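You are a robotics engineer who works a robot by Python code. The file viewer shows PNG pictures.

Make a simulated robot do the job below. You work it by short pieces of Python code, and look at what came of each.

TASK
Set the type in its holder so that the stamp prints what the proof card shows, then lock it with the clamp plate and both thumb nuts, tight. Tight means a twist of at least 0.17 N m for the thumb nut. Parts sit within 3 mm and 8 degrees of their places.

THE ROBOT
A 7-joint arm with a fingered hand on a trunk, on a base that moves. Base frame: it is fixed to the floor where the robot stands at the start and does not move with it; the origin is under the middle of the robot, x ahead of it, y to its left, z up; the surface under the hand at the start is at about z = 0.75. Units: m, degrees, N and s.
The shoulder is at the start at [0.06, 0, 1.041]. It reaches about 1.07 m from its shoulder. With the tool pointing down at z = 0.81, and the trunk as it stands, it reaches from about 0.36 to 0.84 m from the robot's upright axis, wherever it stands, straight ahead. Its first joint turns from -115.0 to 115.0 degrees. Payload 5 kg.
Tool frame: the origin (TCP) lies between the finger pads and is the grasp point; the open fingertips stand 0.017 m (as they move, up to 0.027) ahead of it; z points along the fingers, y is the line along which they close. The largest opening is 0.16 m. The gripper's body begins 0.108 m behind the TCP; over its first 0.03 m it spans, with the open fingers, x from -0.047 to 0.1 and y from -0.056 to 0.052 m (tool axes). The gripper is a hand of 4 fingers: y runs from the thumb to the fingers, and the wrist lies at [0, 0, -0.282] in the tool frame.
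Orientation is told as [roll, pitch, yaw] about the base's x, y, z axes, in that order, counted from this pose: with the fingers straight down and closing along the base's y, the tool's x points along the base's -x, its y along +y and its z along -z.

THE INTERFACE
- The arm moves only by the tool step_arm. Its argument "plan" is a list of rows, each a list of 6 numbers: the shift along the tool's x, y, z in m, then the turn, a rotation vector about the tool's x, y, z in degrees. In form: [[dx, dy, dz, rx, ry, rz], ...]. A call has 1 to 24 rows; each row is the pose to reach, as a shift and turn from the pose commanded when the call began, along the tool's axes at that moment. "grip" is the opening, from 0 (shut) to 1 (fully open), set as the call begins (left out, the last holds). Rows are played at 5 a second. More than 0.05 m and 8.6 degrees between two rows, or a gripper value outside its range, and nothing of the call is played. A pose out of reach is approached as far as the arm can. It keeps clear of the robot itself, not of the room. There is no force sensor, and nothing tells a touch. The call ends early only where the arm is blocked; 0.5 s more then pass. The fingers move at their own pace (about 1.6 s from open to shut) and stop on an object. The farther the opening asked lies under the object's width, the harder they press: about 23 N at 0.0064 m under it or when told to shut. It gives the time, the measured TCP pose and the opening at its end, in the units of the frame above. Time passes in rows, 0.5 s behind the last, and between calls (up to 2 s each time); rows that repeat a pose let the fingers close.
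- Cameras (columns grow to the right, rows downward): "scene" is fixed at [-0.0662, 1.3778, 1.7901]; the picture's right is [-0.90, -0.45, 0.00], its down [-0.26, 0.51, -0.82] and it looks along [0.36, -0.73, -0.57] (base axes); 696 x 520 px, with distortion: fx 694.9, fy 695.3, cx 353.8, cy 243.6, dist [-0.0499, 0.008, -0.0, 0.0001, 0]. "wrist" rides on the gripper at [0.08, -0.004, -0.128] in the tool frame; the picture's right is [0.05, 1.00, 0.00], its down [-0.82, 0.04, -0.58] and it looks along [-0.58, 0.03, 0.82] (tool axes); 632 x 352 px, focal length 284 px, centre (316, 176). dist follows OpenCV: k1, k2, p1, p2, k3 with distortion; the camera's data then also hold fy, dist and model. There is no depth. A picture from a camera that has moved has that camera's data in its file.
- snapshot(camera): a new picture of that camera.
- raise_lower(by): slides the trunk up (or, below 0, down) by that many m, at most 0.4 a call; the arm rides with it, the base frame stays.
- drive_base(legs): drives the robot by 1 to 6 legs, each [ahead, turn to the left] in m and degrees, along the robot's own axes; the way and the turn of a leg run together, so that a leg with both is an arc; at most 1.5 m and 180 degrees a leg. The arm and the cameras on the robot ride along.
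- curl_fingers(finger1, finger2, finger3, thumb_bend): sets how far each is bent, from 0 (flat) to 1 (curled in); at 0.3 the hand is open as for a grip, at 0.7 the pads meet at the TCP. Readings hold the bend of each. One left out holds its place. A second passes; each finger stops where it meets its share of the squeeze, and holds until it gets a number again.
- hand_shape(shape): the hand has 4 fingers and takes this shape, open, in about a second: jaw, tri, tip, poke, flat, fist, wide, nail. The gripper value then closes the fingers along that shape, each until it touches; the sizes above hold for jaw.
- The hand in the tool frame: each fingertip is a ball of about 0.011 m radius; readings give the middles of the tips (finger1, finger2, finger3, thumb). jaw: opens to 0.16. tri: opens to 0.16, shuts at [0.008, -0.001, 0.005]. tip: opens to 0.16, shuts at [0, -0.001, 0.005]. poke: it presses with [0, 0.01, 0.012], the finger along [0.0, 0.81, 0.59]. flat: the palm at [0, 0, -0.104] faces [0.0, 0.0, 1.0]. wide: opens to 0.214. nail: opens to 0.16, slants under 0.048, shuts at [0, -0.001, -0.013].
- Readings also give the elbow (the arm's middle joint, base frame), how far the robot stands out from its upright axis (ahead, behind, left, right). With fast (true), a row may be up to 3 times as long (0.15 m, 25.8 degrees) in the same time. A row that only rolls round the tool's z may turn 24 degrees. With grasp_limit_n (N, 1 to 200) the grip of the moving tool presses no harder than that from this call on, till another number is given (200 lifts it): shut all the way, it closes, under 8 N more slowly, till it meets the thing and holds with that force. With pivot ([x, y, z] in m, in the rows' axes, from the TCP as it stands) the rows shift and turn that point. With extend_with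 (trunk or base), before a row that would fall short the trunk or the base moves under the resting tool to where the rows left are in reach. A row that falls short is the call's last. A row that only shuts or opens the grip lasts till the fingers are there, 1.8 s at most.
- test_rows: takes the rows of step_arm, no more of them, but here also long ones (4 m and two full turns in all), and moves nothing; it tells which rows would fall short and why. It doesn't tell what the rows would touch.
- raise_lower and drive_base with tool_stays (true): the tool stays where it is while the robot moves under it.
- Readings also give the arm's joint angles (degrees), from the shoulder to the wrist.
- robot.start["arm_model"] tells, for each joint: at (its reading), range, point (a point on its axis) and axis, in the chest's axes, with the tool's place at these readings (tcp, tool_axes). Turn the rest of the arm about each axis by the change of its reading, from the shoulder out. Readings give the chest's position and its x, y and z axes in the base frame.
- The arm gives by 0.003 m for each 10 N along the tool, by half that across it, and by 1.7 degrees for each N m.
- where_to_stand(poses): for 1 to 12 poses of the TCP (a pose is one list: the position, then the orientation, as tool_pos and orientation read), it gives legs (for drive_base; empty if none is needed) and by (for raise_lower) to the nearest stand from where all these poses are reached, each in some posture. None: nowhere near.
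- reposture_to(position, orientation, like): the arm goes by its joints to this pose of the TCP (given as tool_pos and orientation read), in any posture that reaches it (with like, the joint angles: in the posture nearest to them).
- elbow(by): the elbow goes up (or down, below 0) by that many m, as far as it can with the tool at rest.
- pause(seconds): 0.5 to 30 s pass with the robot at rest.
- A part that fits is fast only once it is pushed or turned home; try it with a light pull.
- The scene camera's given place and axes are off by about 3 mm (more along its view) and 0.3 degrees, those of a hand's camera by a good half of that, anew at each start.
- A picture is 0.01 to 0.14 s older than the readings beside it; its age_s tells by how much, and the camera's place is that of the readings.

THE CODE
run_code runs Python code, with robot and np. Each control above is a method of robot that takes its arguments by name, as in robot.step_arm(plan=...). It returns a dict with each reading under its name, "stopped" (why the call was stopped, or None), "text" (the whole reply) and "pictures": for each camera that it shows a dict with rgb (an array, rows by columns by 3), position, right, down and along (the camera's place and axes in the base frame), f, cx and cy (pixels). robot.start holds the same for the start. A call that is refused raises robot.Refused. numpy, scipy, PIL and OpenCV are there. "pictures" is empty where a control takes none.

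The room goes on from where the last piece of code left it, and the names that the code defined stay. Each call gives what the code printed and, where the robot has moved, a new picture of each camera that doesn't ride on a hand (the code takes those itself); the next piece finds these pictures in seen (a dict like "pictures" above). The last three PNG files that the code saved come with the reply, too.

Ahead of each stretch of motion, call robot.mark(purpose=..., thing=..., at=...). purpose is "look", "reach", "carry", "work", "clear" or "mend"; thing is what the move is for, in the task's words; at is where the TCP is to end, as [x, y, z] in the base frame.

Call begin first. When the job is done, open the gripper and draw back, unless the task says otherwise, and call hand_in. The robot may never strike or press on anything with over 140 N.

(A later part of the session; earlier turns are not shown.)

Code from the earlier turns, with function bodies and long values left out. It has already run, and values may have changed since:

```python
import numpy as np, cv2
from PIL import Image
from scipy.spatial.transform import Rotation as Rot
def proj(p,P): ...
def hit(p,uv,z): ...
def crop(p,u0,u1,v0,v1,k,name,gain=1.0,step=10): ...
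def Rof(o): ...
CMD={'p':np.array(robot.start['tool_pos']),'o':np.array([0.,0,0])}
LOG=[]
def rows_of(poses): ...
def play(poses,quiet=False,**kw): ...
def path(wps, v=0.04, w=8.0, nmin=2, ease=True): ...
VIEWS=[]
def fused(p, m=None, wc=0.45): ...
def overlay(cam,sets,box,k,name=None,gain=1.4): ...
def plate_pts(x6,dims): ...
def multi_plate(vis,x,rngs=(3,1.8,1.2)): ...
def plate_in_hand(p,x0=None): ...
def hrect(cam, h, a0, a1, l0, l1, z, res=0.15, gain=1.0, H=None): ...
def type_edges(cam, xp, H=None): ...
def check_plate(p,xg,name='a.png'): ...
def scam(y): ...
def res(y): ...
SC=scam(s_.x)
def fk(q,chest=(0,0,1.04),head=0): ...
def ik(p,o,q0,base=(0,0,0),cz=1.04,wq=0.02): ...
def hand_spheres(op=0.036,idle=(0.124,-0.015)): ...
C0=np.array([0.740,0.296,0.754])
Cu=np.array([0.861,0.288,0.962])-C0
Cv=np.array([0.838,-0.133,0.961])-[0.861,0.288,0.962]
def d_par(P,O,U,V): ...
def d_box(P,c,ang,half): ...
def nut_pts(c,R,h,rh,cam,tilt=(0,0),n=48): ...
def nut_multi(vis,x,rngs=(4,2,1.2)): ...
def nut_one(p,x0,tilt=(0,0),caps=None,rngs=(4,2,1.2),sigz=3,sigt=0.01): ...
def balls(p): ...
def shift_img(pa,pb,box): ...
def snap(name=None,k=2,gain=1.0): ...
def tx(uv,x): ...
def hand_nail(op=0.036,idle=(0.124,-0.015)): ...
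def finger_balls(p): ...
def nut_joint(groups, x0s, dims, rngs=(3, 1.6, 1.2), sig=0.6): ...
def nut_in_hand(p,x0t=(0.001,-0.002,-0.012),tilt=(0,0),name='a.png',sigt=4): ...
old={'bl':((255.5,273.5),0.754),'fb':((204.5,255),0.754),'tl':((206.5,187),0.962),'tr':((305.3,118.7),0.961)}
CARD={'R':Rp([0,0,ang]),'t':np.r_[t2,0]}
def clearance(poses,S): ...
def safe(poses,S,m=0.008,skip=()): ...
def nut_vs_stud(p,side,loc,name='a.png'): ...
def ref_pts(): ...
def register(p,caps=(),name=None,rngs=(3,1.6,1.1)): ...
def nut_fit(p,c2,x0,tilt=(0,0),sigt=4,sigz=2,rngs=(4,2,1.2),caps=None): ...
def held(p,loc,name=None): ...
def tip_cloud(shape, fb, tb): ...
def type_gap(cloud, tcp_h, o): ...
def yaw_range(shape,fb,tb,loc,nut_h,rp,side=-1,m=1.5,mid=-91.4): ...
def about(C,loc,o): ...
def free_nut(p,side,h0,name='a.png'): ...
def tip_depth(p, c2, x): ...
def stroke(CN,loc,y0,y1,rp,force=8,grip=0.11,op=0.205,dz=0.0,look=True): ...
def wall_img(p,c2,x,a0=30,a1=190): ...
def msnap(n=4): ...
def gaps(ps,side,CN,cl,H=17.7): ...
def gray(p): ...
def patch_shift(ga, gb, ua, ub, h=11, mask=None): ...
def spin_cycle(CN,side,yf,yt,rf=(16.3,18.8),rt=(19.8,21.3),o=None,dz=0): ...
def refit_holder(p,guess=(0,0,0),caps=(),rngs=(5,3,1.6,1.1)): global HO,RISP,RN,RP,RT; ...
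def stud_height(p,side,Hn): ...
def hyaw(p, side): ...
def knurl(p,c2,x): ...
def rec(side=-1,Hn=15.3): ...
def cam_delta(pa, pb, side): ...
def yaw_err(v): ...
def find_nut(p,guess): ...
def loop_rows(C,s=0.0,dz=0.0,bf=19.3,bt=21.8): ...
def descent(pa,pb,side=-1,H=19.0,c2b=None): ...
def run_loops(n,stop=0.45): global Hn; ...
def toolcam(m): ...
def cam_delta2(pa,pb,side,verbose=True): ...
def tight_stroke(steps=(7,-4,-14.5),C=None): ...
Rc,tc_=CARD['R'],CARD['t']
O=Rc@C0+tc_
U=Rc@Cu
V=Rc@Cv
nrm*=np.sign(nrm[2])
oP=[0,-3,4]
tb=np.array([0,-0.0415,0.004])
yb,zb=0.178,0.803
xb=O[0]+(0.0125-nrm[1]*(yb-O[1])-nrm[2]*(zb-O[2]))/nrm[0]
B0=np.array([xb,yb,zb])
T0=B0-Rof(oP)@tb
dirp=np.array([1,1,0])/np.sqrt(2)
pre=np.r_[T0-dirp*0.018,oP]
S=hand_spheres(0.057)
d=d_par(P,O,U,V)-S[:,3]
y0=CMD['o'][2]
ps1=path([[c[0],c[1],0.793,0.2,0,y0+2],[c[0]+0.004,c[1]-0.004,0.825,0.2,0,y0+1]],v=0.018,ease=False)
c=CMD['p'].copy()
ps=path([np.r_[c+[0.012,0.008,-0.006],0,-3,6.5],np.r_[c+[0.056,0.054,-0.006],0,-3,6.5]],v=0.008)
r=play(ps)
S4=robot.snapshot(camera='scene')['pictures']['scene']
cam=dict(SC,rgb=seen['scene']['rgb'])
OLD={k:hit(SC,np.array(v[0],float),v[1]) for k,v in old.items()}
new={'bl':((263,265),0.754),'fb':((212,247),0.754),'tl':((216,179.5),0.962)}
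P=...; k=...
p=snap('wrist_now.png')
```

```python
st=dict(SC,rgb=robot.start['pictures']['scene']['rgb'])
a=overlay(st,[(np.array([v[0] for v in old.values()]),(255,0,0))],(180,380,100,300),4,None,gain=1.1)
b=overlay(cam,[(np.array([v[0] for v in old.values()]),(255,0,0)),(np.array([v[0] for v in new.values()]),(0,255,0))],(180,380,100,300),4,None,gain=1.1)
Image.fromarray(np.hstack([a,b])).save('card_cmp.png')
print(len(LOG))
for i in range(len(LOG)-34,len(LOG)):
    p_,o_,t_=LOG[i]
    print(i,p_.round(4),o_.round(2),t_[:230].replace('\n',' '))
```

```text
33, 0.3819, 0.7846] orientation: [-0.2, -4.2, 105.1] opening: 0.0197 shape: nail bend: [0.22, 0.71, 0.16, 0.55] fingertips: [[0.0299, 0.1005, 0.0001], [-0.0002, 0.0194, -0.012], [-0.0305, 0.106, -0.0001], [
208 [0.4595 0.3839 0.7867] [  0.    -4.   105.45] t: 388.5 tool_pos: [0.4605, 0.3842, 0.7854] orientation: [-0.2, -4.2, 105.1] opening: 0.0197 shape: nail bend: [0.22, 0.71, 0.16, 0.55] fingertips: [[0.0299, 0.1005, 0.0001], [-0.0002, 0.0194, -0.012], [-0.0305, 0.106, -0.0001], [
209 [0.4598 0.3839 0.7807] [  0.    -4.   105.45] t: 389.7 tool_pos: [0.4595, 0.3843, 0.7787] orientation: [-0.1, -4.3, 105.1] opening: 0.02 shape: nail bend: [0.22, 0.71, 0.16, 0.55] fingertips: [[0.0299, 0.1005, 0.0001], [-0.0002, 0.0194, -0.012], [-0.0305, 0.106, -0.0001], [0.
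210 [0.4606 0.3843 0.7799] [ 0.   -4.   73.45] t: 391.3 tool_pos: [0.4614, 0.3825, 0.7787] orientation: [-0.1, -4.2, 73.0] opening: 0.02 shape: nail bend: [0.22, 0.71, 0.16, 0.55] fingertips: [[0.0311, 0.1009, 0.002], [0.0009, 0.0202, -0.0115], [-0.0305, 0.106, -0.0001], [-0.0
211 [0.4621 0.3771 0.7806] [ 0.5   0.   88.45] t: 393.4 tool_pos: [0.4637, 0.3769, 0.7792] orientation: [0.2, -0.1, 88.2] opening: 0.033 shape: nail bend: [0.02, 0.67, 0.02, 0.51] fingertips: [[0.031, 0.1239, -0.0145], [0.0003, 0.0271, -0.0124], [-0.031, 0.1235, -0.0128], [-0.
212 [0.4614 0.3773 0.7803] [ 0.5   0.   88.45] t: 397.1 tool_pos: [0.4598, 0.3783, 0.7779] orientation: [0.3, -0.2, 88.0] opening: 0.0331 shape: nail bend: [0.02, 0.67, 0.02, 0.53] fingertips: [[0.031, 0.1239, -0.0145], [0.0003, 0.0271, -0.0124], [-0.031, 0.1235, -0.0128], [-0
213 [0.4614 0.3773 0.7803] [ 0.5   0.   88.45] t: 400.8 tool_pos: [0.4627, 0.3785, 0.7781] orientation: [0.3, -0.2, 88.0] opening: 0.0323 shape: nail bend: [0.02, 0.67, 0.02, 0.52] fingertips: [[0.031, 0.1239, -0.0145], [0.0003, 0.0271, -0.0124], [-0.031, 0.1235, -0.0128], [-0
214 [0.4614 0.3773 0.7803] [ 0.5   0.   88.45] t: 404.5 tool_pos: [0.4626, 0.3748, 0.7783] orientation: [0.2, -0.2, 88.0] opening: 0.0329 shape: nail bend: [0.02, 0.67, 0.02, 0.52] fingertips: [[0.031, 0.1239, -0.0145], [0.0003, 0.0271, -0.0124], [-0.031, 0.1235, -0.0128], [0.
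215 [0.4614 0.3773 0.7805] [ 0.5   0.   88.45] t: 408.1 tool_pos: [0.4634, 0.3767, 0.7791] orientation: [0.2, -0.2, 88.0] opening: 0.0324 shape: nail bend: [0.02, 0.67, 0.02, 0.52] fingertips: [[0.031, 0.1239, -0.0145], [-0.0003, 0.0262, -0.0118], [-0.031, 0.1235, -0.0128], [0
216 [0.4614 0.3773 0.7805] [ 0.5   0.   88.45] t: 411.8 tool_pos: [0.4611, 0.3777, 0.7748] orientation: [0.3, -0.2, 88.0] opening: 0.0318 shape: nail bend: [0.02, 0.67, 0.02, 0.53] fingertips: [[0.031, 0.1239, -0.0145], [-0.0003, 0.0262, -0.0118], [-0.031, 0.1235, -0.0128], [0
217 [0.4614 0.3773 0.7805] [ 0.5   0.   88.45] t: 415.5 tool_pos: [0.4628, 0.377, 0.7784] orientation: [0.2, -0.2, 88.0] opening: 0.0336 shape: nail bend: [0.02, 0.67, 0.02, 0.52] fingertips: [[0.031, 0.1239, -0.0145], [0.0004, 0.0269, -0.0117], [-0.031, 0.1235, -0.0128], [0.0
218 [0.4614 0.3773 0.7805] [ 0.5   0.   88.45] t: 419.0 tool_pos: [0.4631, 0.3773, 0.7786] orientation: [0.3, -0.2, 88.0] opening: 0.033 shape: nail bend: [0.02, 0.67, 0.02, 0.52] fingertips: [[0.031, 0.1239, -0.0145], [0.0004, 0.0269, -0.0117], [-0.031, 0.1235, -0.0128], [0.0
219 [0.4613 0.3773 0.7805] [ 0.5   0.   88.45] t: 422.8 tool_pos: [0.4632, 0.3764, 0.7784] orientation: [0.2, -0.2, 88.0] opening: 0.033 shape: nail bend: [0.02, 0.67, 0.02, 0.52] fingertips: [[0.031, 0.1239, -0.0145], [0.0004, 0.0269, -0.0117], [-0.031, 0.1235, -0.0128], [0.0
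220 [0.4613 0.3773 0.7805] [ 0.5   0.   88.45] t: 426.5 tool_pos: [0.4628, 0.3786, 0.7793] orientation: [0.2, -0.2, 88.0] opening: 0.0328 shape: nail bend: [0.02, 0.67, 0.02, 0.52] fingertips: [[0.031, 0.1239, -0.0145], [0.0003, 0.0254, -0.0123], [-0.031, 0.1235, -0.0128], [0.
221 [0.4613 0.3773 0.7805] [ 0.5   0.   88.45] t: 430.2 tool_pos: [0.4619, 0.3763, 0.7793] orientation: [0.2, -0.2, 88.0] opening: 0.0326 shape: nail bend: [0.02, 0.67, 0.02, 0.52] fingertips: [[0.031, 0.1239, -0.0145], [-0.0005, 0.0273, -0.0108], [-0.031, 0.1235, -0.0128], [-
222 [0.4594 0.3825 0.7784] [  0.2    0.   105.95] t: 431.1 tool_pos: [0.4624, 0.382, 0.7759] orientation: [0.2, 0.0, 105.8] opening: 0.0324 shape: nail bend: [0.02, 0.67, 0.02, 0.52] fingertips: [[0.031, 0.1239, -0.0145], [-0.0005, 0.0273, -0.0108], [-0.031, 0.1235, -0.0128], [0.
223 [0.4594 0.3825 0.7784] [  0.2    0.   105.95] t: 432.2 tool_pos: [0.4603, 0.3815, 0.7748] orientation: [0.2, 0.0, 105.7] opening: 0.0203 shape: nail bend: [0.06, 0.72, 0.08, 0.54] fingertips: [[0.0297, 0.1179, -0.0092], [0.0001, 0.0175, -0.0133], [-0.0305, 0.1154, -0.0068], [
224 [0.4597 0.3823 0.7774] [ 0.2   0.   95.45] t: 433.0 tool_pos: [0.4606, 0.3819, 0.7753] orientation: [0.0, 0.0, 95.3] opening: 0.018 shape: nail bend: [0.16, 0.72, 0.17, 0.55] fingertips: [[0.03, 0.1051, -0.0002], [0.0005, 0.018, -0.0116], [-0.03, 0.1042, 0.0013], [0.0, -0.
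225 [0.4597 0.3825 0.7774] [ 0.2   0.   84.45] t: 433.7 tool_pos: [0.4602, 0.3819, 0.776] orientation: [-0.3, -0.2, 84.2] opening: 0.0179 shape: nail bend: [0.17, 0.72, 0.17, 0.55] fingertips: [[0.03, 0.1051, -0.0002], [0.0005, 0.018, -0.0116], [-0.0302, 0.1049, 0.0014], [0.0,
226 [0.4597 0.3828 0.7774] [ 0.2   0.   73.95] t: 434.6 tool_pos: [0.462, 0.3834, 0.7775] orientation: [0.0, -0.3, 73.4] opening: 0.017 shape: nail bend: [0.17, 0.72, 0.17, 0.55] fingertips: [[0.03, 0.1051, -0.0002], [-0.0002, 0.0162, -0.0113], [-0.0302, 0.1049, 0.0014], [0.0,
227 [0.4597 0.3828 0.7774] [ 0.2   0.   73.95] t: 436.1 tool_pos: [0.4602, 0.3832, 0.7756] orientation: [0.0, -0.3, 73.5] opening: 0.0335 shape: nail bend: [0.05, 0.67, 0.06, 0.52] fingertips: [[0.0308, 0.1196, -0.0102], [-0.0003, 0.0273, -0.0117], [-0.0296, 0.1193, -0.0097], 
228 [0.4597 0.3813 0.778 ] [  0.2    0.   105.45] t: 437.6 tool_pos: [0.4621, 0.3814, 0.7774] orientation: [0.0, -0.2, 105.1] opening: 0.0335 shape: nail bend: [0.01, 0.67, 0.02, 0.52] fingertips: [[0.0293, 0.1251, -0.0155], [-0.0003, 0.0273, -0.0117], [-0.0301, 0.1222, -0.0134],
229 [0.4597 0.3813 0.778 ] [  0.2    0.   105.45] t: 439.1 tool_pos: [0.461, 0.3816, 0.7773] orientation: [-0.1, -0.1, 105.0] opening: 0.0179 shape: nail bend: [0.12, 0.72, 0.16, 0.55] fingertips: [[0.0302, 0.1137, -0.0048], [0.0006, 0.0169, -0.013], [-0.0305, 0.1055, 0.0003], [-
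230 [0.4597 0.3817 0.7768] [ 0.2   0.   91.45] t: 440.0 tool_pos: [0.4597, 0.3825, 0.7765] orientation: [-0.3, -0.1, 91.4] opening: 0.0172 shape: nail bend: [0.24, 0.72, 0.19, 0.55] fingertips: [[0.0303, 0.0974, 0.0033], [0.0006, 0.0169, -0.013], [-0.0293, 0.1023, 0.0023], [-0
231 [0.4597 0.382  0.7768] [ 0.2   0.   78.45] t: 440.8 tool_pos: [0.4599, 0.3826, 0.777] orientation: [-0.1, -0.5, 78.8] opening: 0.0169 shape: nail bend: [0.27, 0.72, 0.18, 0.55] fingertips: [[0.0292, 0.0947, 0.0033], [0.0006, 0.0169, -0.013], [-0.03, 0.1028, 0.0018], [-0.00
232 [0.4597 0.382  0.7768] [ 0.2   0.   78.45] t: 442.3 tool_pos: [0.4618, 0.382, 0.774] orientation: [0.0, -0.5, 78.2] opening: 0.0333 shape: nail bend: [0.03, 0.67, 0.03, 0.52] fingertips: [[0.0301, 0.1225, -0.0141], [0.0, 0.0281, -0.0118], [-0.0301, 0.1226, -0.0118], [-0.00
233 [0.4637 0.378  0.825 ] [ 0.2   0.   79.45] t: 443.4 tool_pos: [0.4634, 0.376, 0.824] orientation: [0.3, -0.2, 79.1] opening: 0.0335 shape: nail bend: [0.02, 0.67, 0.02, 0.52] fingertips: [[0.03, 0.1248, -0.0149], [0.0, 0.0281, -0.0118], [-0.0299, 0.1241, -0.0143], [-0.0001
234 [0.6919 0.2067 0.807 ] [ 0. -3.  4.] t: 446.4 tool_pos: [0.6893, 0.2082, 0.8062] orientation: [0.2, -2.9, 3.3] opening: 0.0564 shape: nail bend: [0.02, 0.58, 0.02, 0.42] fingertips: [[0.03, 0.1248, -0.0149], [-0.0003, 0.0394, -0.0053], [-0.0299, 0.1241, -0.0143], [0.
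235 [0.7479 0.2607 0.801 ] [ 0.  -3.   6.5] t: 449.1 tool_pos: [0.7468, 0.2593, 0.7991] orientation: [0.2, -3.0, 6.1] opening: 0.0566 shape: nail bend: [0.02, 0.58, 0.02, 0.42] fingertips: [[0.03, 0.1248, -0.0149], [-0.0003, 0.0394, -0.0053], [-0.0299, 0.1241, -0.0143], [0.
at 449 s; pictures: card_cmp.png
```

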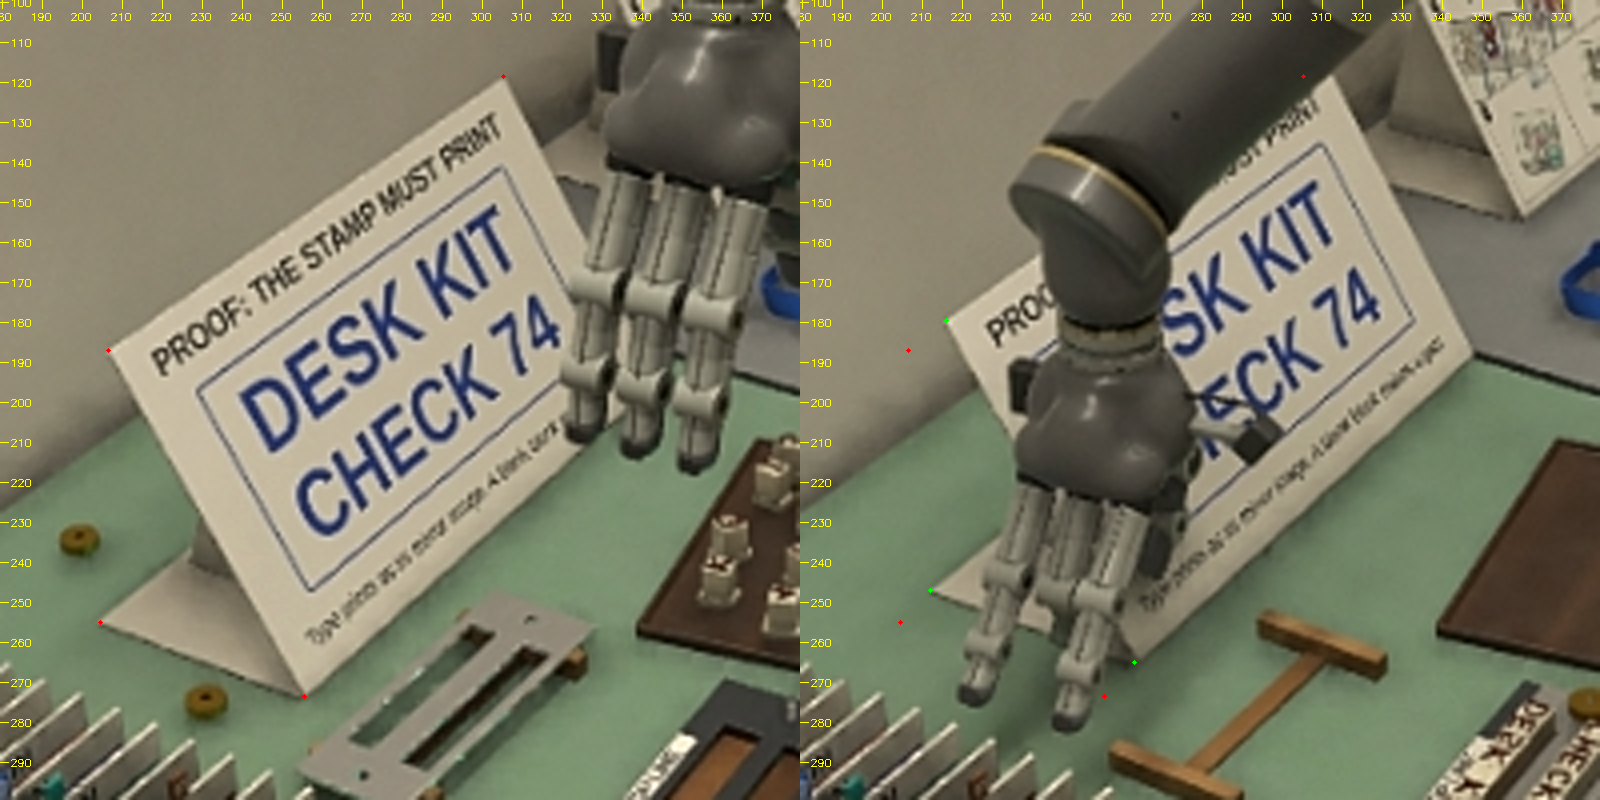

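```python
import re
def parse(t_):
    g=lambda k:np.array([float(x) for x in re.search(re.escape(k)+r': \[(.*?)\]',t_).group(1).split(',')])
    return g('joint angles'),g('orientation'),g('tool_pos'),g('chest position'),g('robot x, y, heading'),g('bend')
for i in list(range(176,198))+list(range(217,234)):
    p_,o_,t_=LOG[i]
    q,o,tp,ch,rb,bd=parse(t_)
    P,R,_=fk(q,ch,rb[2])
    e=Rot.from_matrix(R@Rof(o_).T).as_rotvec(degrees=True)
    print(i,round(o_[2],2),'read',round(o[2]-o_[2],2),'fk',e.round(2),'dz',round((tp[2]-p_[2])*1000,1),round((P[2]-p_[2])*1000,1),'op',re.search(r'opening: ([\d.]+)',t_).group(1),bd)
```

```text
176 -91.4 read 0.0 fk [-0.    0.   -0.32] dz -1.5 -2.9 op 0.0322 [0.01 0.67 0.01 0.52]
177 -91.4 read 0.0 fk [ 0.01 -0.11 -0.16] dz -1.0 -0.6 op 0.0329 [0.01 0.67 0.01 0.53]
178 -91.4 read 0.0 fk [ 0.02 -0.09 -0.3 ] dz -1.8 -1.9 op 0.0323 [0.01 0.67 0.01 0.52]
179 -91.4 read 0.0 fk [ 0.   -0.11 -0.16] dz -2.9 -2.5 op 0.0324 [0.01 0.67 0.01 0.53]
180 -91.4 read 0.0 fk [ 0.03 -0.04 -0.13] dz -1.6 -1.2 op 0.0324 [0.01 0.67 0.01 0.52]
181 -73.55 read 0.15 fk [-0.13  0.18 -0.  ] dz -1.8 -1.7 op 0.0324 [0.01 0.67 0.01 0.52]
182 -73.55 read -0.05 fk [-0.13  0.27 -0.19] dz -2.1 -2.4 op 0.0195 [0.07 0.72 0.06 0.55]
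183 -84.55 read 0.35 fk [ 0.12 -0.16  0.18] dz -1.4 -1.6 op 0.0168 [0.18 0.72 0.22 0.55]
184 -95.55 read -0.05 fk [ 0.2  -0.33 -0.09] dz -0.9 -1.9 op 0.0171 [0.25 0.72 0.27 0.55]
185 -106.55 read 0.35 fk [ 0.06 -0.35  0.41] dz -0.9 -1.7 op 0.0169 [0.27 0.72 0.27 0.55]
186 -106.55 read 0.15 fk [ 0.04 -0.2  -0.07] dz -2.9 -2.6 op 0.0328 [0.03 0.66 0.03 0.52]
187 -73.55 read -0.05 fk [ 0.04 -0.26 -0.11] dz -2.0 -2.0 op 0.0323 [0.03 0.67 0.01 0.52]
188 -73.55 read -0.15 fk [ 0.08 -0.19 -0.2 ] dz -1.9 -1.7 op 0.0171 [0.14 0.72 0.13 0.55]
189 -84.55 read 0.55 fk [0.09 0.08 0.33] dz -1.0 -1.2 op 0.0168 [0.22 0.72 0.26 0.55]
190 -95.55 read 0.15 fk [ 0.25  0.25 -0.21] dz -1.3 -2.1 op 0.0166 [0.26 0.72 0.27 0.55]
191 -106.55 read 0.15 fk [0.12 0.37 0.06] dz -1.1 -1.4 op 0.016 [0.26 0.72 0.27 0.55]
192 -106.55 read -0.15 fk [ 0.02  0.2  -0.15] dz -1.5 -2.1 op 0.0332 [0.02 0.67 0.02 0.52]
193 -74.05 read -0.15 fk [-0.08 -0.17 -0.3 ] dz -0.7 -2.3 op 0.0334 [0.02 0.67 0.03 0.52]
194 -74.05 read -0.05 fk [-0.02 -0.17 -0.15] dz -0.6 -1.8 op 0.0182 [0.13 0.72 0.13 0.55]
195 -87.05 read 0.35 fk [0.07 0.12 0.2 ] dz -0.1 0.2 op 0.0176 [0.21 0.72 0.27 0.55]
196 -106.05 read 0.25 fk [0.22 0.23 0.13] dz 0.9 0.9 op 0.017 [0.22 0.72 0.27 0.55]
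197 -106.05 read 0.05 fk [ 0.19  0.09 -0.13] dz -1.0 -2.0 op 0.0372 [0.05 0.65 0.03 0.52]
217 88.45 read -0.45 fk [ 0.07 -0.18 -0.27] dz -2.1 -2.6 op 0.0336 [0.02 0.67 0.02 0.52]
218 88.45 read -0.45 fk [ 0.06 -0.18 -0.18] dz -1.9 -2.4 op 0.033 [0.02 0.67 0.02 0.52]
219 88.45 read -0.45 fk [ 0.13 -0.31 -0.16] dz -2.1 -1.9 op 0.033 [0.02 0.67 0.02 0.52]
220 88.45 read -0.45 fk [ 0.13 -0.25 -0.22] dz -1.2 -1.3 op 0.0328 [0.02 0.67 0.02 0.52]
221 88.45 read -0.45 fk [ 0.11 -0.23 -0.27] dz -1.2 -1.7 op 0.0326 [0.02 0.67 0.02 0.52]
222 105.95 read -0.15 fk [ 0.06 -0.02  0.02] dz -2.5 -1.8 op 0.0324 [0.02 0.67 0.02 0.52]
223 105.95 read -0.25 fk [ 0.06  0.01 -0.06] dz -3.6 -2.5 op 0.0203 [0.06 0.72 0.08 0.54]
224 95.45 read -0.15 fk [ 0.07 -0.16 -0.01] dz -2.1 -1.4 op 0.018 [0.16 0.72 0.17 0.55]
225 84.45 read -0.25 fk [ 0.13 -0.58 -0.11] dz -1.4 -1.2 op 0.0179 [0.17 0.72 0.17 0.55]
226 73.95 read -0.55 fk [ 0.25 -0.2  -0.32] dz 0.1 -0.6 op 0.017 [0.17 0.72 0.17 0.55]
227 73.95 read -0.45 fk [ 0.2  -0.21 -0.12] dz -1.8 -1.5 op 0.0335 [0.05 0.67 0.06 0.52]
228 105.45 read -0.35 fk [ 0.24 -0.15 -0.32] dz -0.6 -1.2 op 0.0335 [0.01 0.67 0.02 0.52]
229 105.45 read -0.45 fk [ 0.19 -0.16 -0.44] dz -0.7 -1.4 op 0.0179 [0.12 0.72 0.16 0.55]
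230 91.45 read -0.05 fk [ 0.14 -0.42  0.09] dz -0.3 -0.6 op 0.0172 [0.24 0.72 0.19 0.55]
231 78.45 read 0.35 fk [ 0.4  -0.44  0.45] dz 0.2 0.2 op 0.0169 [0.27 0.72 0.18 0.55]
232 78.45 read -0.25 fk [ 0.34 -0.21 -0.19] dz -2.8 -1.7 op 0.0333 [0.03 0.67 0.03 0.52]
233 79.45 read -0.35 fk [ 0.25  0.07 -0.  ] dz -1.0 -1.4 op 0.0335 [0.02 0.67 0.02 0.52]
at 449 s; pictures: none, as the robot has not moved
```

```python
for i,v in enumerate(VIEWS):
    if i>len(VIEWS)-75: print(i,np.round(v['cmd'],4),v['opening'])
```

```text
175 [  0.4599   0.2007   0.7803   0.5      0.     -69.    ] 0.0332
176 [  0.4599   0.2007   0.7803   0.5      0.     -69.    ] 0.0332
177 [  0.4597   0.2006   0.7803   0.5      0.     -73.    ] 0.0206
178 [  0.4595   0.2004   0.7803   0.5      0.     -78.    ] 0.0202
179 [  0.4593   0.2002   0.7803   0.5      0.     -83.    ] 0.0202
180 [   0.4578    0.1997    0.7803    0.5       0.     -110.5   ] 0.0201
181 [  0.4573   0.2098   0.7806   0.5      0.     -91.4   ] 0.0324
182 [  0.4573   0.2098   0.7806   0.5      0.     -91.4   ] 0.0327
183 [  0.4479   0.1978   0.7806   0.5      0.     -91.4   ] 0.0336
184 [  0.467    0.1942   0.7806   0.5      0.     -91.4   ] 0.032
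185 [  0.4573   0.2098   0.7806   0.5      0.     -91.4   ] 0.0325
186 [  0.4568   0.2085   0.7806   0.5      0.     -91.4   ] 0.0325
187 [  0.4568   0.2085   0.7806   0.5      0.     -91.4   ] 0.0326
188 [  0.4568   0.2085   0.7803   0.5      0.     -91.4   ] 0.0326
189 [  0.4568   0.2085   0.7803   0.5      0.     -91.4   ] 0.0321
190 [  0.4569   0.2085   0.7803   0.5      0.     -91.4   ] 0.0322
191 [  0.4569   0.2085   0.7803   0.5      0.     -91.4   ] 0.0329
192 [  0.4569   0.2085   0.7803   0.5      0.     -91.4   ] 0.0323
193 [  0.4569   0.2085   0.7803   0.5      0.     -91.4   ] 0.0324
194 [  0.457    0.2085   0.7803   0.5      0.     -91.4   ] 0.0324
195 [  0.4584   0.2073   0.7786   0.3      0.     -73.55  ] 0.0324
196 [  0.4584   0.2073   0.7786   0.3      0.     -73.55  ] 0.0195
197 [  0.4585   0.2071   0.7786   0.3      0.     -84.55  ] 0.0168
198 [  0.4585   0.2068   0.7786   0.3      0.     -95.55  ] 0.0171
199 [   0.4584    0.2066    0.7786    0.3       0.     -106.55  ] 0.0169
200 [   0.4584    0.2066    0.7786    0.3       0.     -106.55  ] 0.0169
201 [   0.4584    0.2066    0.7786    0.3       0.     -106.55  ] 0.0328
202 [  0.4589   0.2073   0.7786   0.3      0.     -73.55  ] 0.0323
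203 [  0.459    0.2071   0.7786   0.3      0.     -84.55  ] 0.0168
204 [  0.459    0.2068   0.7786   0.3      0.     -95.55  ] 0.0166
205 [   0.4589    0.2066    0.7786    0.3       0.     -106.55  ] 0.016
206 [   0.4589    0.2066    0.7786    0.3       0.     -106.55  ] 0.0332
207 [  0.4589   0.2073   0.7778   0.       0.     -74.05  ] 0.0334
208 [  0.4589   0.207    0.7756   0.       0.     -87.05  ] 0.0176
209 [   0.4589    0.2066    0.7756    0.        0.     -106.05  ] 0.017
210 [   0.4589    0.2066    0.7756    0.        0.     -106.05  ] 0.0372
211 [  0.66    0.29    0.985   1.     -4.    -35.   ] 0.0329
212 [  0.66    0.29    0.985   1.     -4.    -35.   ] 0.0329
213 [ 0.96    0.2282  0.776   1.2    -4.     -4.    ] 0.0356
214 [ 0.9624  0.2257  0.7533  0.8    -4.     -4.    ] 0.0356
215 [ 0.9624  0.2255  0.7508  0.8    -4.     -4.    ] 0.0203
216 [ 0.9609  0.2255  0.7748  0.8    -4.     -4.    ] 0.0197
217 [  0.4606   0.3848   0.807    0.      -4.     106.95  ] 0.0197
218 [  0.4606   0.3848   0.807    0.      -4.     106.95  ] 0.0197
219 [  0.461    0.3818   0.791    0.      -4.     105.45  ] 0.0197
220 [  0.4606   0.3823   0.7865   0.      -4.     105.45  ] 0.0197
221 [  0.4595   0.3839   0.7867   0.      -4.     105.45  ] 0.0197
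222 [  0.4598   0.3839   0.7807   0.      -4.     105.45  ] 0.02
223 [ 0.4606  0.3843  0.7799  0.     -4.     73.45  ] 0.02
224 [ 0.4621  0.3771  0.7806  0.5     0.     88.45  ] 0.033
225 [ 0.4614  0.3773  0.7803  0.5     0.     88.45  ] 0.0331
226 [ 0.4614  0.3773  0.7803  0.5     0.     88.45  ] 0.0323
227 [ 0.4614  0.3773  0.7803  0.5     0.     88.45  ] 0.0329
228 [ 0.4614  0.3773  0.7805  0.5     0.     88.45  ] 0.0324
229 [ 0.4614  0.3773  0.7805  0.5     0.     88.45  ] 0.0318
230 [ 0.4614  0.3773  0.7805  0.5     0.     88.45  ] 0.0336
231 [ 0.4614  0.3773  0.7805  0.5     0.     88.45  ] 0.033
232 [ 0.4613  0.3773  0.7805  0.5     0.     88.45  ] 0.033
233 [ 0.4613  0.3773  0.7805  0.5     0.     88.45  ] 0.0328
234 [ 0.4613  0.3773  0.7805  0.5     0.     88.45  ] 0.0326
235 [  0.4594   0.3825   0.7784   0.2      0.     105.95  ] 0.0324
236 [  0.4594   0.3825   0.7784   0.2      0.     105.95  ] 0.0324
237 [  0.4594   0.3825   0.7784   0.2      0.     105.95  ] 0.0324
238 [ 0.4597  0.3823  0.7774  0.2     0.     95.45  ] 0.018
239 [ 0.4597  0.3825  0.7774  0.2     0.     84.45  ] 0.0179
240 [ 0.4597  0.3828  0.7774  0.2     0.     73.95  ] 0.017
241 [ 0.4597  0.3828  0.7774  0.2     0.     73.95  ] 0.0335
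242 [  0.4597   0.3813   0.778    0.2      0.     105.45  ] 0.0335
243 [ 0.4597  0.3817  0.7768  0.2     0.     91.45  ] 0.0172
244 [ 0.4597  0.382   0.7768  0.2     0.     78.45  ] 0.0169
245 [ 0.4597  0.382   0.7768  0.2     0.     78.45  ] 0.0333
246 [ 0.6919  0.2067  0.807   0.     -3.      4.    ] 0.0564
247 [ 0.7479  0.2607  0.801   0.     -3.      6.5   ] 0.0566
248 [ 0.7479  0.2607  0.801   0.     -3.      6.5   ] 0.0566
at 449 s; pictures: none, as the robot has not moved
```

```python
def sheet(ids,name,box=(246,386,105,205),k=3,cols=4,gain=1.6):
    ims=[]
    for i in ids:
        im=crop(VIEWS[i],*box,k,None,gain=gain,step=0).copy()
        cv2.putText(im,f"{i} {VIEWS[i]['cmd'][5]:.0f}",(5,18),0,0.6,(255,255,0),2);ims.append(im)
    while len(ims)%cols: ims.append(np.zeros_like(ims[0]))
    Image.fromarray(np.vstack([np.hstack(ims[j:j+cols]) for j in range(0,len(ims),cols)])).save(name)
sheet(range(195,211),'nutA.png')
sheet(range(234,246),'nutB.png')
```

```text
at 449 s; pictures: nutA.png, nutB.png
```

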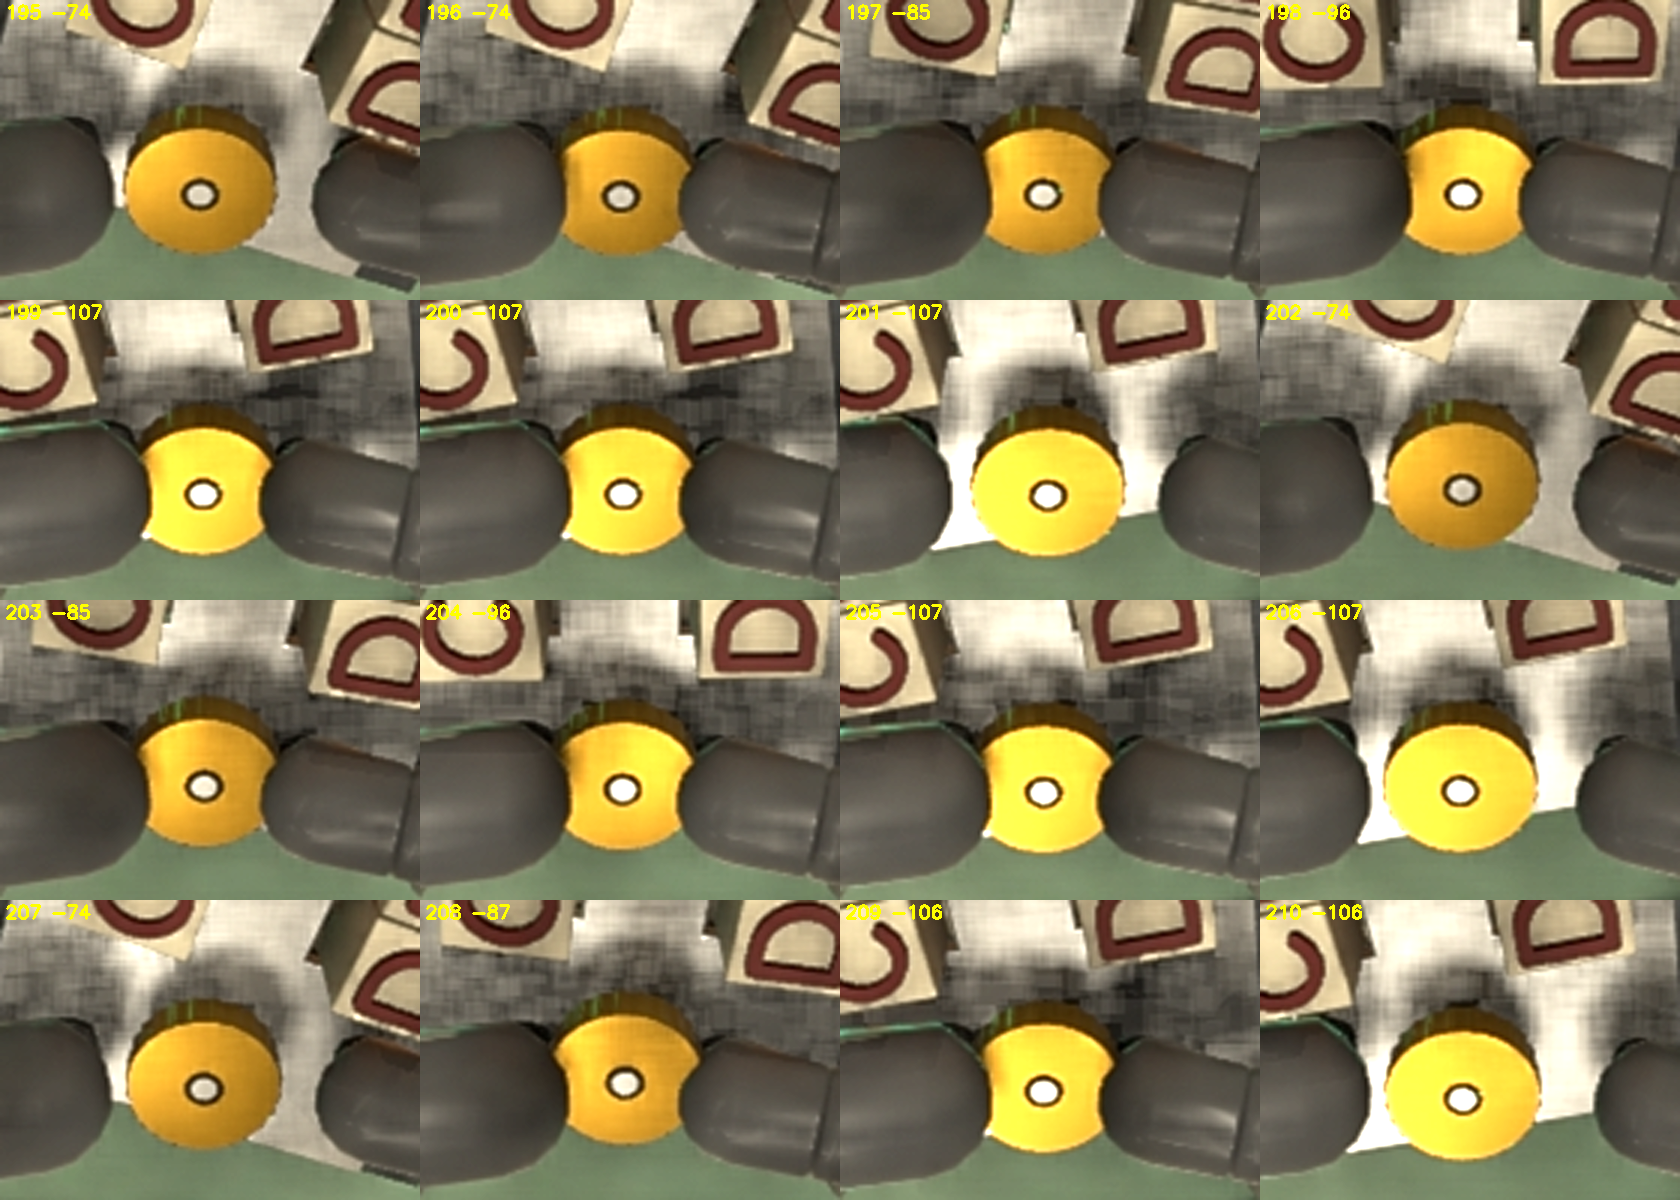

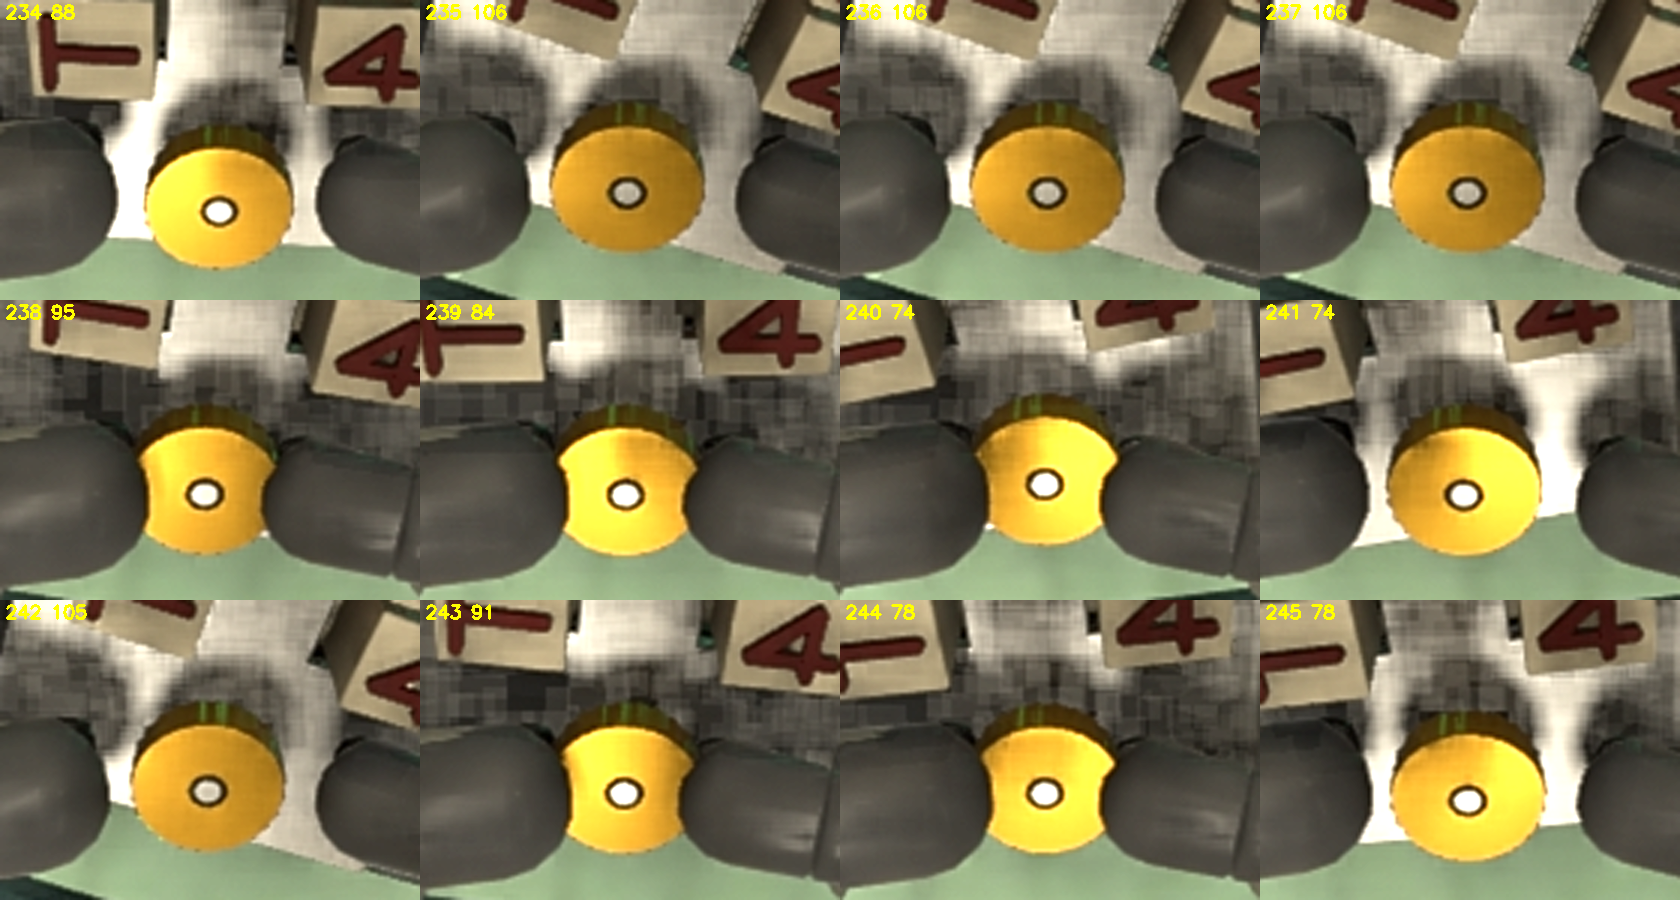

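```python
from scipy.optimize import least_squares
def springback(i,j,name=None):
    a,b=VIEWS[i],VIEWS[j]
    ga=cv2.GaussianBlur(cv2.cvtColor(a['rgb'],cv2.COLOR_RGB2GRAY),(0,0),0.8);gb=cv2.GaussianBlur(cv2.cvtColor(b['rgb'],cv2.COLOR_RGB2GRAY),(0,0),0.8)
    return ga,gb
ims=[np.clip(VIEWS[i]['rgb']*1.4,0,255).astype(np.uint8) for i in (199,201,203,204,244,245)]
Image.fromarray(np.vstack([np.hstack(ims[j:j+2]) for j in (0,2,4)])).save('pairs.png')
```

```text
at 449 s; pictures: pairs.png
```

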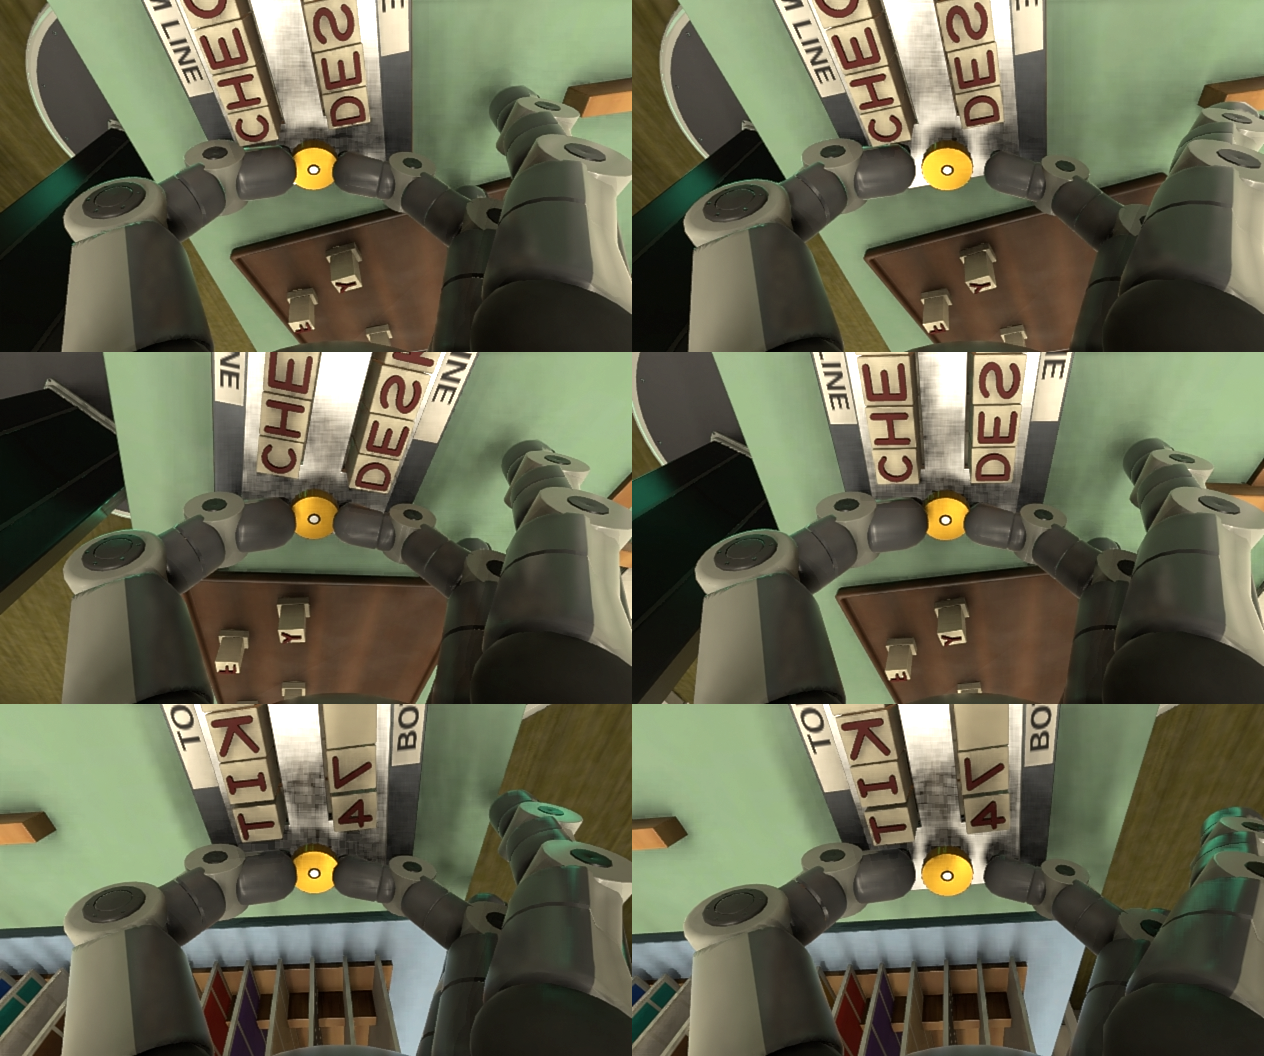

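```python
def sb(i,j,polys):
    a,b=VIEWS[i],VIEWS[j]
    def prep(p):
        g=cv2.cvtColor(p['rgb'],cv2.COLOR_RGB2GRAY).astype(np.float32)
        g=np.log(cv2.GaussianBlur(g,(0,0),0.7)+10);g=g-cv2.GaussianBlur(g,(0,0),6)
        return np.clip(128+g*110,0,255).astype(np.uint8)
    ga,gb=prep(a),prep(b);P=[];Q=[];G=[]
    for k,(poly,z) in enumerate(polys):
        m=np.zeros_like(ga);cv2.fillPoly(m,[np.array(poly,np.int32)],255)
        pts=cv2.goodFeaturesToTrack(ga,40,0.08,5,mask=m)
        if pts is None: continue
        q,stt,err=cv2.calcOpticalFlowPyrLK(ga,gb,pts,None,winSize=(13,13),maxLevel=1,criteria=(3,50,0.001))
        ok=stt[:,0]==1
        P+=list(hit(a,pts[ok,0].astype(float),z));Q+=list(q[ok,0]);G+=[k]*ok.sum()
    P=np.array(P);Q=np.array(Q);c=a['tool_pos']
    def res(x):
        R=Rot.from_rotvec(x[:3],degrees=True).as_matrix()
        return (proj(a,c+(P-c-x[3:]*1e-3)@R)-Q).ravel()
    s=least_squares(res,np.zeros(6),loss='soft_l1',f_scale=0.15)
    J=s.jac;sd=np.sqrt(np.diag(np.linalg.inv(J.T@J)))*np.std(s.fun)
    print(i,j,len(P),'rot',s.x[:3].round(3),'shift',s.x[3:].round(2),'sd yaw',sd[2].round(3),'rms',np.std(s.fun).round(3),'-> Nm',round(-s.x[2]/1.7,3))
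pA=[([(190,3),(238,3),(272,135),(240,140)],0.796),([(320,3),(356,3),(365,120),(333,122)],0.796),([(150,3),(180,3),(208,85),(186,88)],0.7715),([(384,3),(408,3),(408,48),(386,48)],0.7715),
    ([(222,240),(250,236),(250,270),(230,270)],0.762),([(325,245),(368,245),(368,298),(325,298)],0.775),([(283,285),(320,285),(320,336),(283,336)],0.775)]
for i,j in ((199,201),(200,201),(199,200),(205,206),(209,210)): sb(i,j,pA)
pB=[([(212,5),(258,3),(283,135),(240,140)],0.796),([(322,3),(368,3),(372,125),(335,128)],0.796),([(170,5),(198,5),(212,75),(190,78)],0.7715),([(394,3),(422,3),(418,55),(392,55)],0.7715),
    ([(205,262),(400,252),(400,300),(205,310)],0.78),([(5,105),(62,105),(62,142),(5,142)],0.762)]
for i,j in ((240,241),(244,245)): sb(i,j,pB)
```

```text
199 201 85 rot [-0.017  0.161 -0.378] shift [-0.93 -0.37 -1.15] sd yaw 0.019 rms 0.339 -> Nm 0.222
200 201 86 rot [-0.019  0.165 -0.379] shift [-0.93 -0.38 -1.15] sd yaw 0.019 rms 0.338 -> Nm 0.223
199 200 85 rot [-0.002  0.007 -0.002] shift [0.01 0.01 0.  ] sd yaw 0.0 rms 0.01 -> Nm 0.001
205 206 85 rot [-0.051 -0.171 -0.369] shift [ 0.43 -0.73 -0.44] sd yaw 0.036 rms 0.63 -> Nm 0.217
209 210 88 rot [-0.038 -0.126 -0.454] shift [ 0.24  0.25 -1.73] sd yaw 0.009 rms 0.163 -> Nm 0.267
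240 241 83 rot [-0.015  0.029  0.242] shift [-0.49 -1.27 -1.06] sd yaw 0.012 rms 0.218 -> Nm -0.142
244 245 98 rot [ 0.091  0.206 -0.62 ] shift [ 0.42 -0.36 -1.63] sd yaw 0.017 rms 0.336 -> Nm 0.365
at 449 s; pictures: none, as the robot has not moved
```

```python
CARD={'R':np.eye(3),'t':np.array([0.002,-0.0373,0.0])}
w1=[[0.735,0.262,0.812,0,-3,6.5],[0.685,0.268,0.862,0,-1,5]]
P1=path(w1,v=0.035,w=6)
Sn=hand_nail(0.0566)
for q in [np.r_[CMD['p'],CMD['o']]]+P1: print(np.round(q,3),{k:v[0] for k,v in clearance([q],Sn).items()})
FIN=np.array([0.50,0.292,0.98,0,8,0])
print(robot.test_rows(plan=rows_of(P1+[FIN]))['text'])
Rf=Rof(FIN[3:]);cf={'position':FIN[:3]+Rf@np.array([0.08,-0.004,-0.128]),'right':Rf@np.array([0.05,1,0]),'down':Rf@np.array([-0.82,0.04,-0.58]),'along':Rf@np.array([-0.58,0.03,0.82]),'f':284,'cx':316,'cy':176}
print(proj(cf,np.array([[0.405,0.19,0.772],[0.405,0.40,0.772],[0.515,0.19,0.772],[0.515,0.40,0.772]])).round(0))
```

```text
[ 0.748  0.261  0.801  0.    -3.     6.5  ] {'card': 0.0021, 'strut': 0.0565, 'foot': 0.0416, 'rack': 0.0646, 'wall': 0.2381, 'rest': 0.0449, 'tray': 0.1413, 'spares': 0.2211, 'table': 0.044}
[ 0.735  0.262  0.812  0.    -3.     6.5  ] {'card': 0.019, 'strut': 0.0657, 'foot': 0.0527, 'rack': 0.0642, 'wall': 0.2512, 'rest': 0.0529, 'tray': 0.1341, 'spares': 0.219, 'table': 0.0551}
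[ 0.71   0.265  0.836  0.    -2.472  6.104] {'card': 0.0529, 'strut': 0.0847, 'foot': 0.0801, 'rack': 0.0632, 'wall': 0.2738, 'rest': 0.0665, 'tray': 0.1265, 'spares': 0.2218, 'table': 0.0788}
[ 0.693  0.267  0.853  0.    -1.576  5.432] {'card': 0.0766, 'strut': 0.1009, 'foot': 0.102, 'rack': 0.0624, 'wall': 0.2864, 'rest': 0.0807, 'tray': 0.1269, 'spares': 0.2189, 'table': 0.0961}
[ 0.685  0.268  0.862  0.    -1.     5.   ] {'card': 0.0884, 'strut': 0.1097, 'foot': 0.1135, 'rack': 0.0627, 'wall': 0.2917, 'rest': 0.0895, 'tray': 0.1291, 'spares': 0.2151, 'table': 0.105}
every row is in reach
fingertips at the last pose, as now bent (base frame): [[0.473, 0.416, 0.997], [0.501, 0.331, 0.983], [0.532, 0.416, 0.988], [0.501, 0.251, 0.986]]
[[219. -13.]
 [422.  -1.]
 [229.  97.]
 [403. 105.]]
at 449 s; pictures: scene
```

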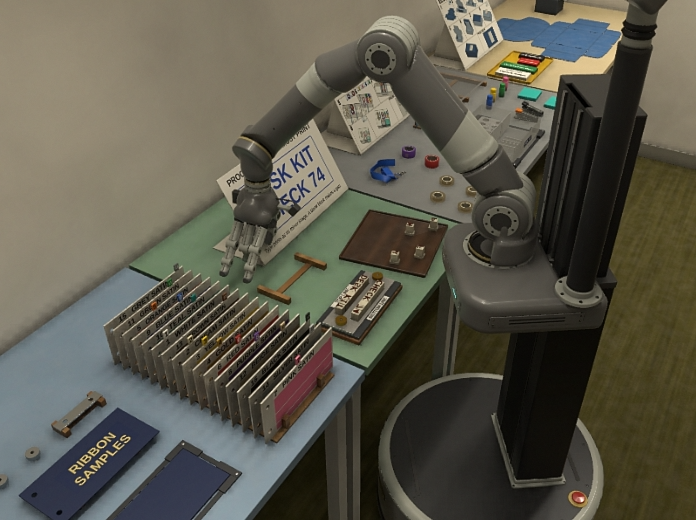

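```python
FIN=np.array([0.495,0.292,0.98,0,12,0])
print(robot.test_rows(plan=rows_of(P1+[FIN]))['text'][:60])
robot.mark(purpose='clear',thing='proof card',at=FIN[:3].tolist())
r=play(safe(P1,Sn,0.008),quiet=True)
assert not r['stopped']
P2=path([[0.60,0.28,0.935,0,4,2.5],FIN],v=0.042,w=6)
r=play(safe(P2,hand_nail(0.16),0.02),grip=1.0)
pf=snap('final_wrist.png',gain=1.1)
crop(pf,190,450,0,150,5,'final_holder.png',gain=1.1,step=0);
```

```text
every row is in reach
fingertips at the last pose, as now be
{'card': 0.019, 'strut': 0.0657, 'foot': 0.0527, 'rack': 0.0624, 'wall': 0.2512, 'rest': 0.0529, 'tray': 0.1265, 'spares': 0.2151, 'table': 0.0551}
{'card': 0.1024, 'strut': 0.1203, 'foot': 0.1304, 'rack': 0.0652, 'wall': 0.3023, 'rest': 0.105, 'tray': 0.1256, 'spares': 0.1848, 'table': 0.1201}
t 452.2 pos [0.4945, 0.2933, 0.9795] ori [0.3, 11.5, -0.4] open 0.1593 stop None | cmd [0.495 0.292 0.98 ] [ 0. 12.  0.]
   tips [[0.03, 0.1248, -0.0149], [0.0002, 0.0908, 0.0058], [-0.0299, 0.1241, -0.0143], [0.0006, -0.0931, 0.0051]] J [12.2, -2.5, -1.4, 124.3, -19.6, 81.9, -97.9]
at 452 s; pictures: scene, final_wrist.png, final_holder.png
```

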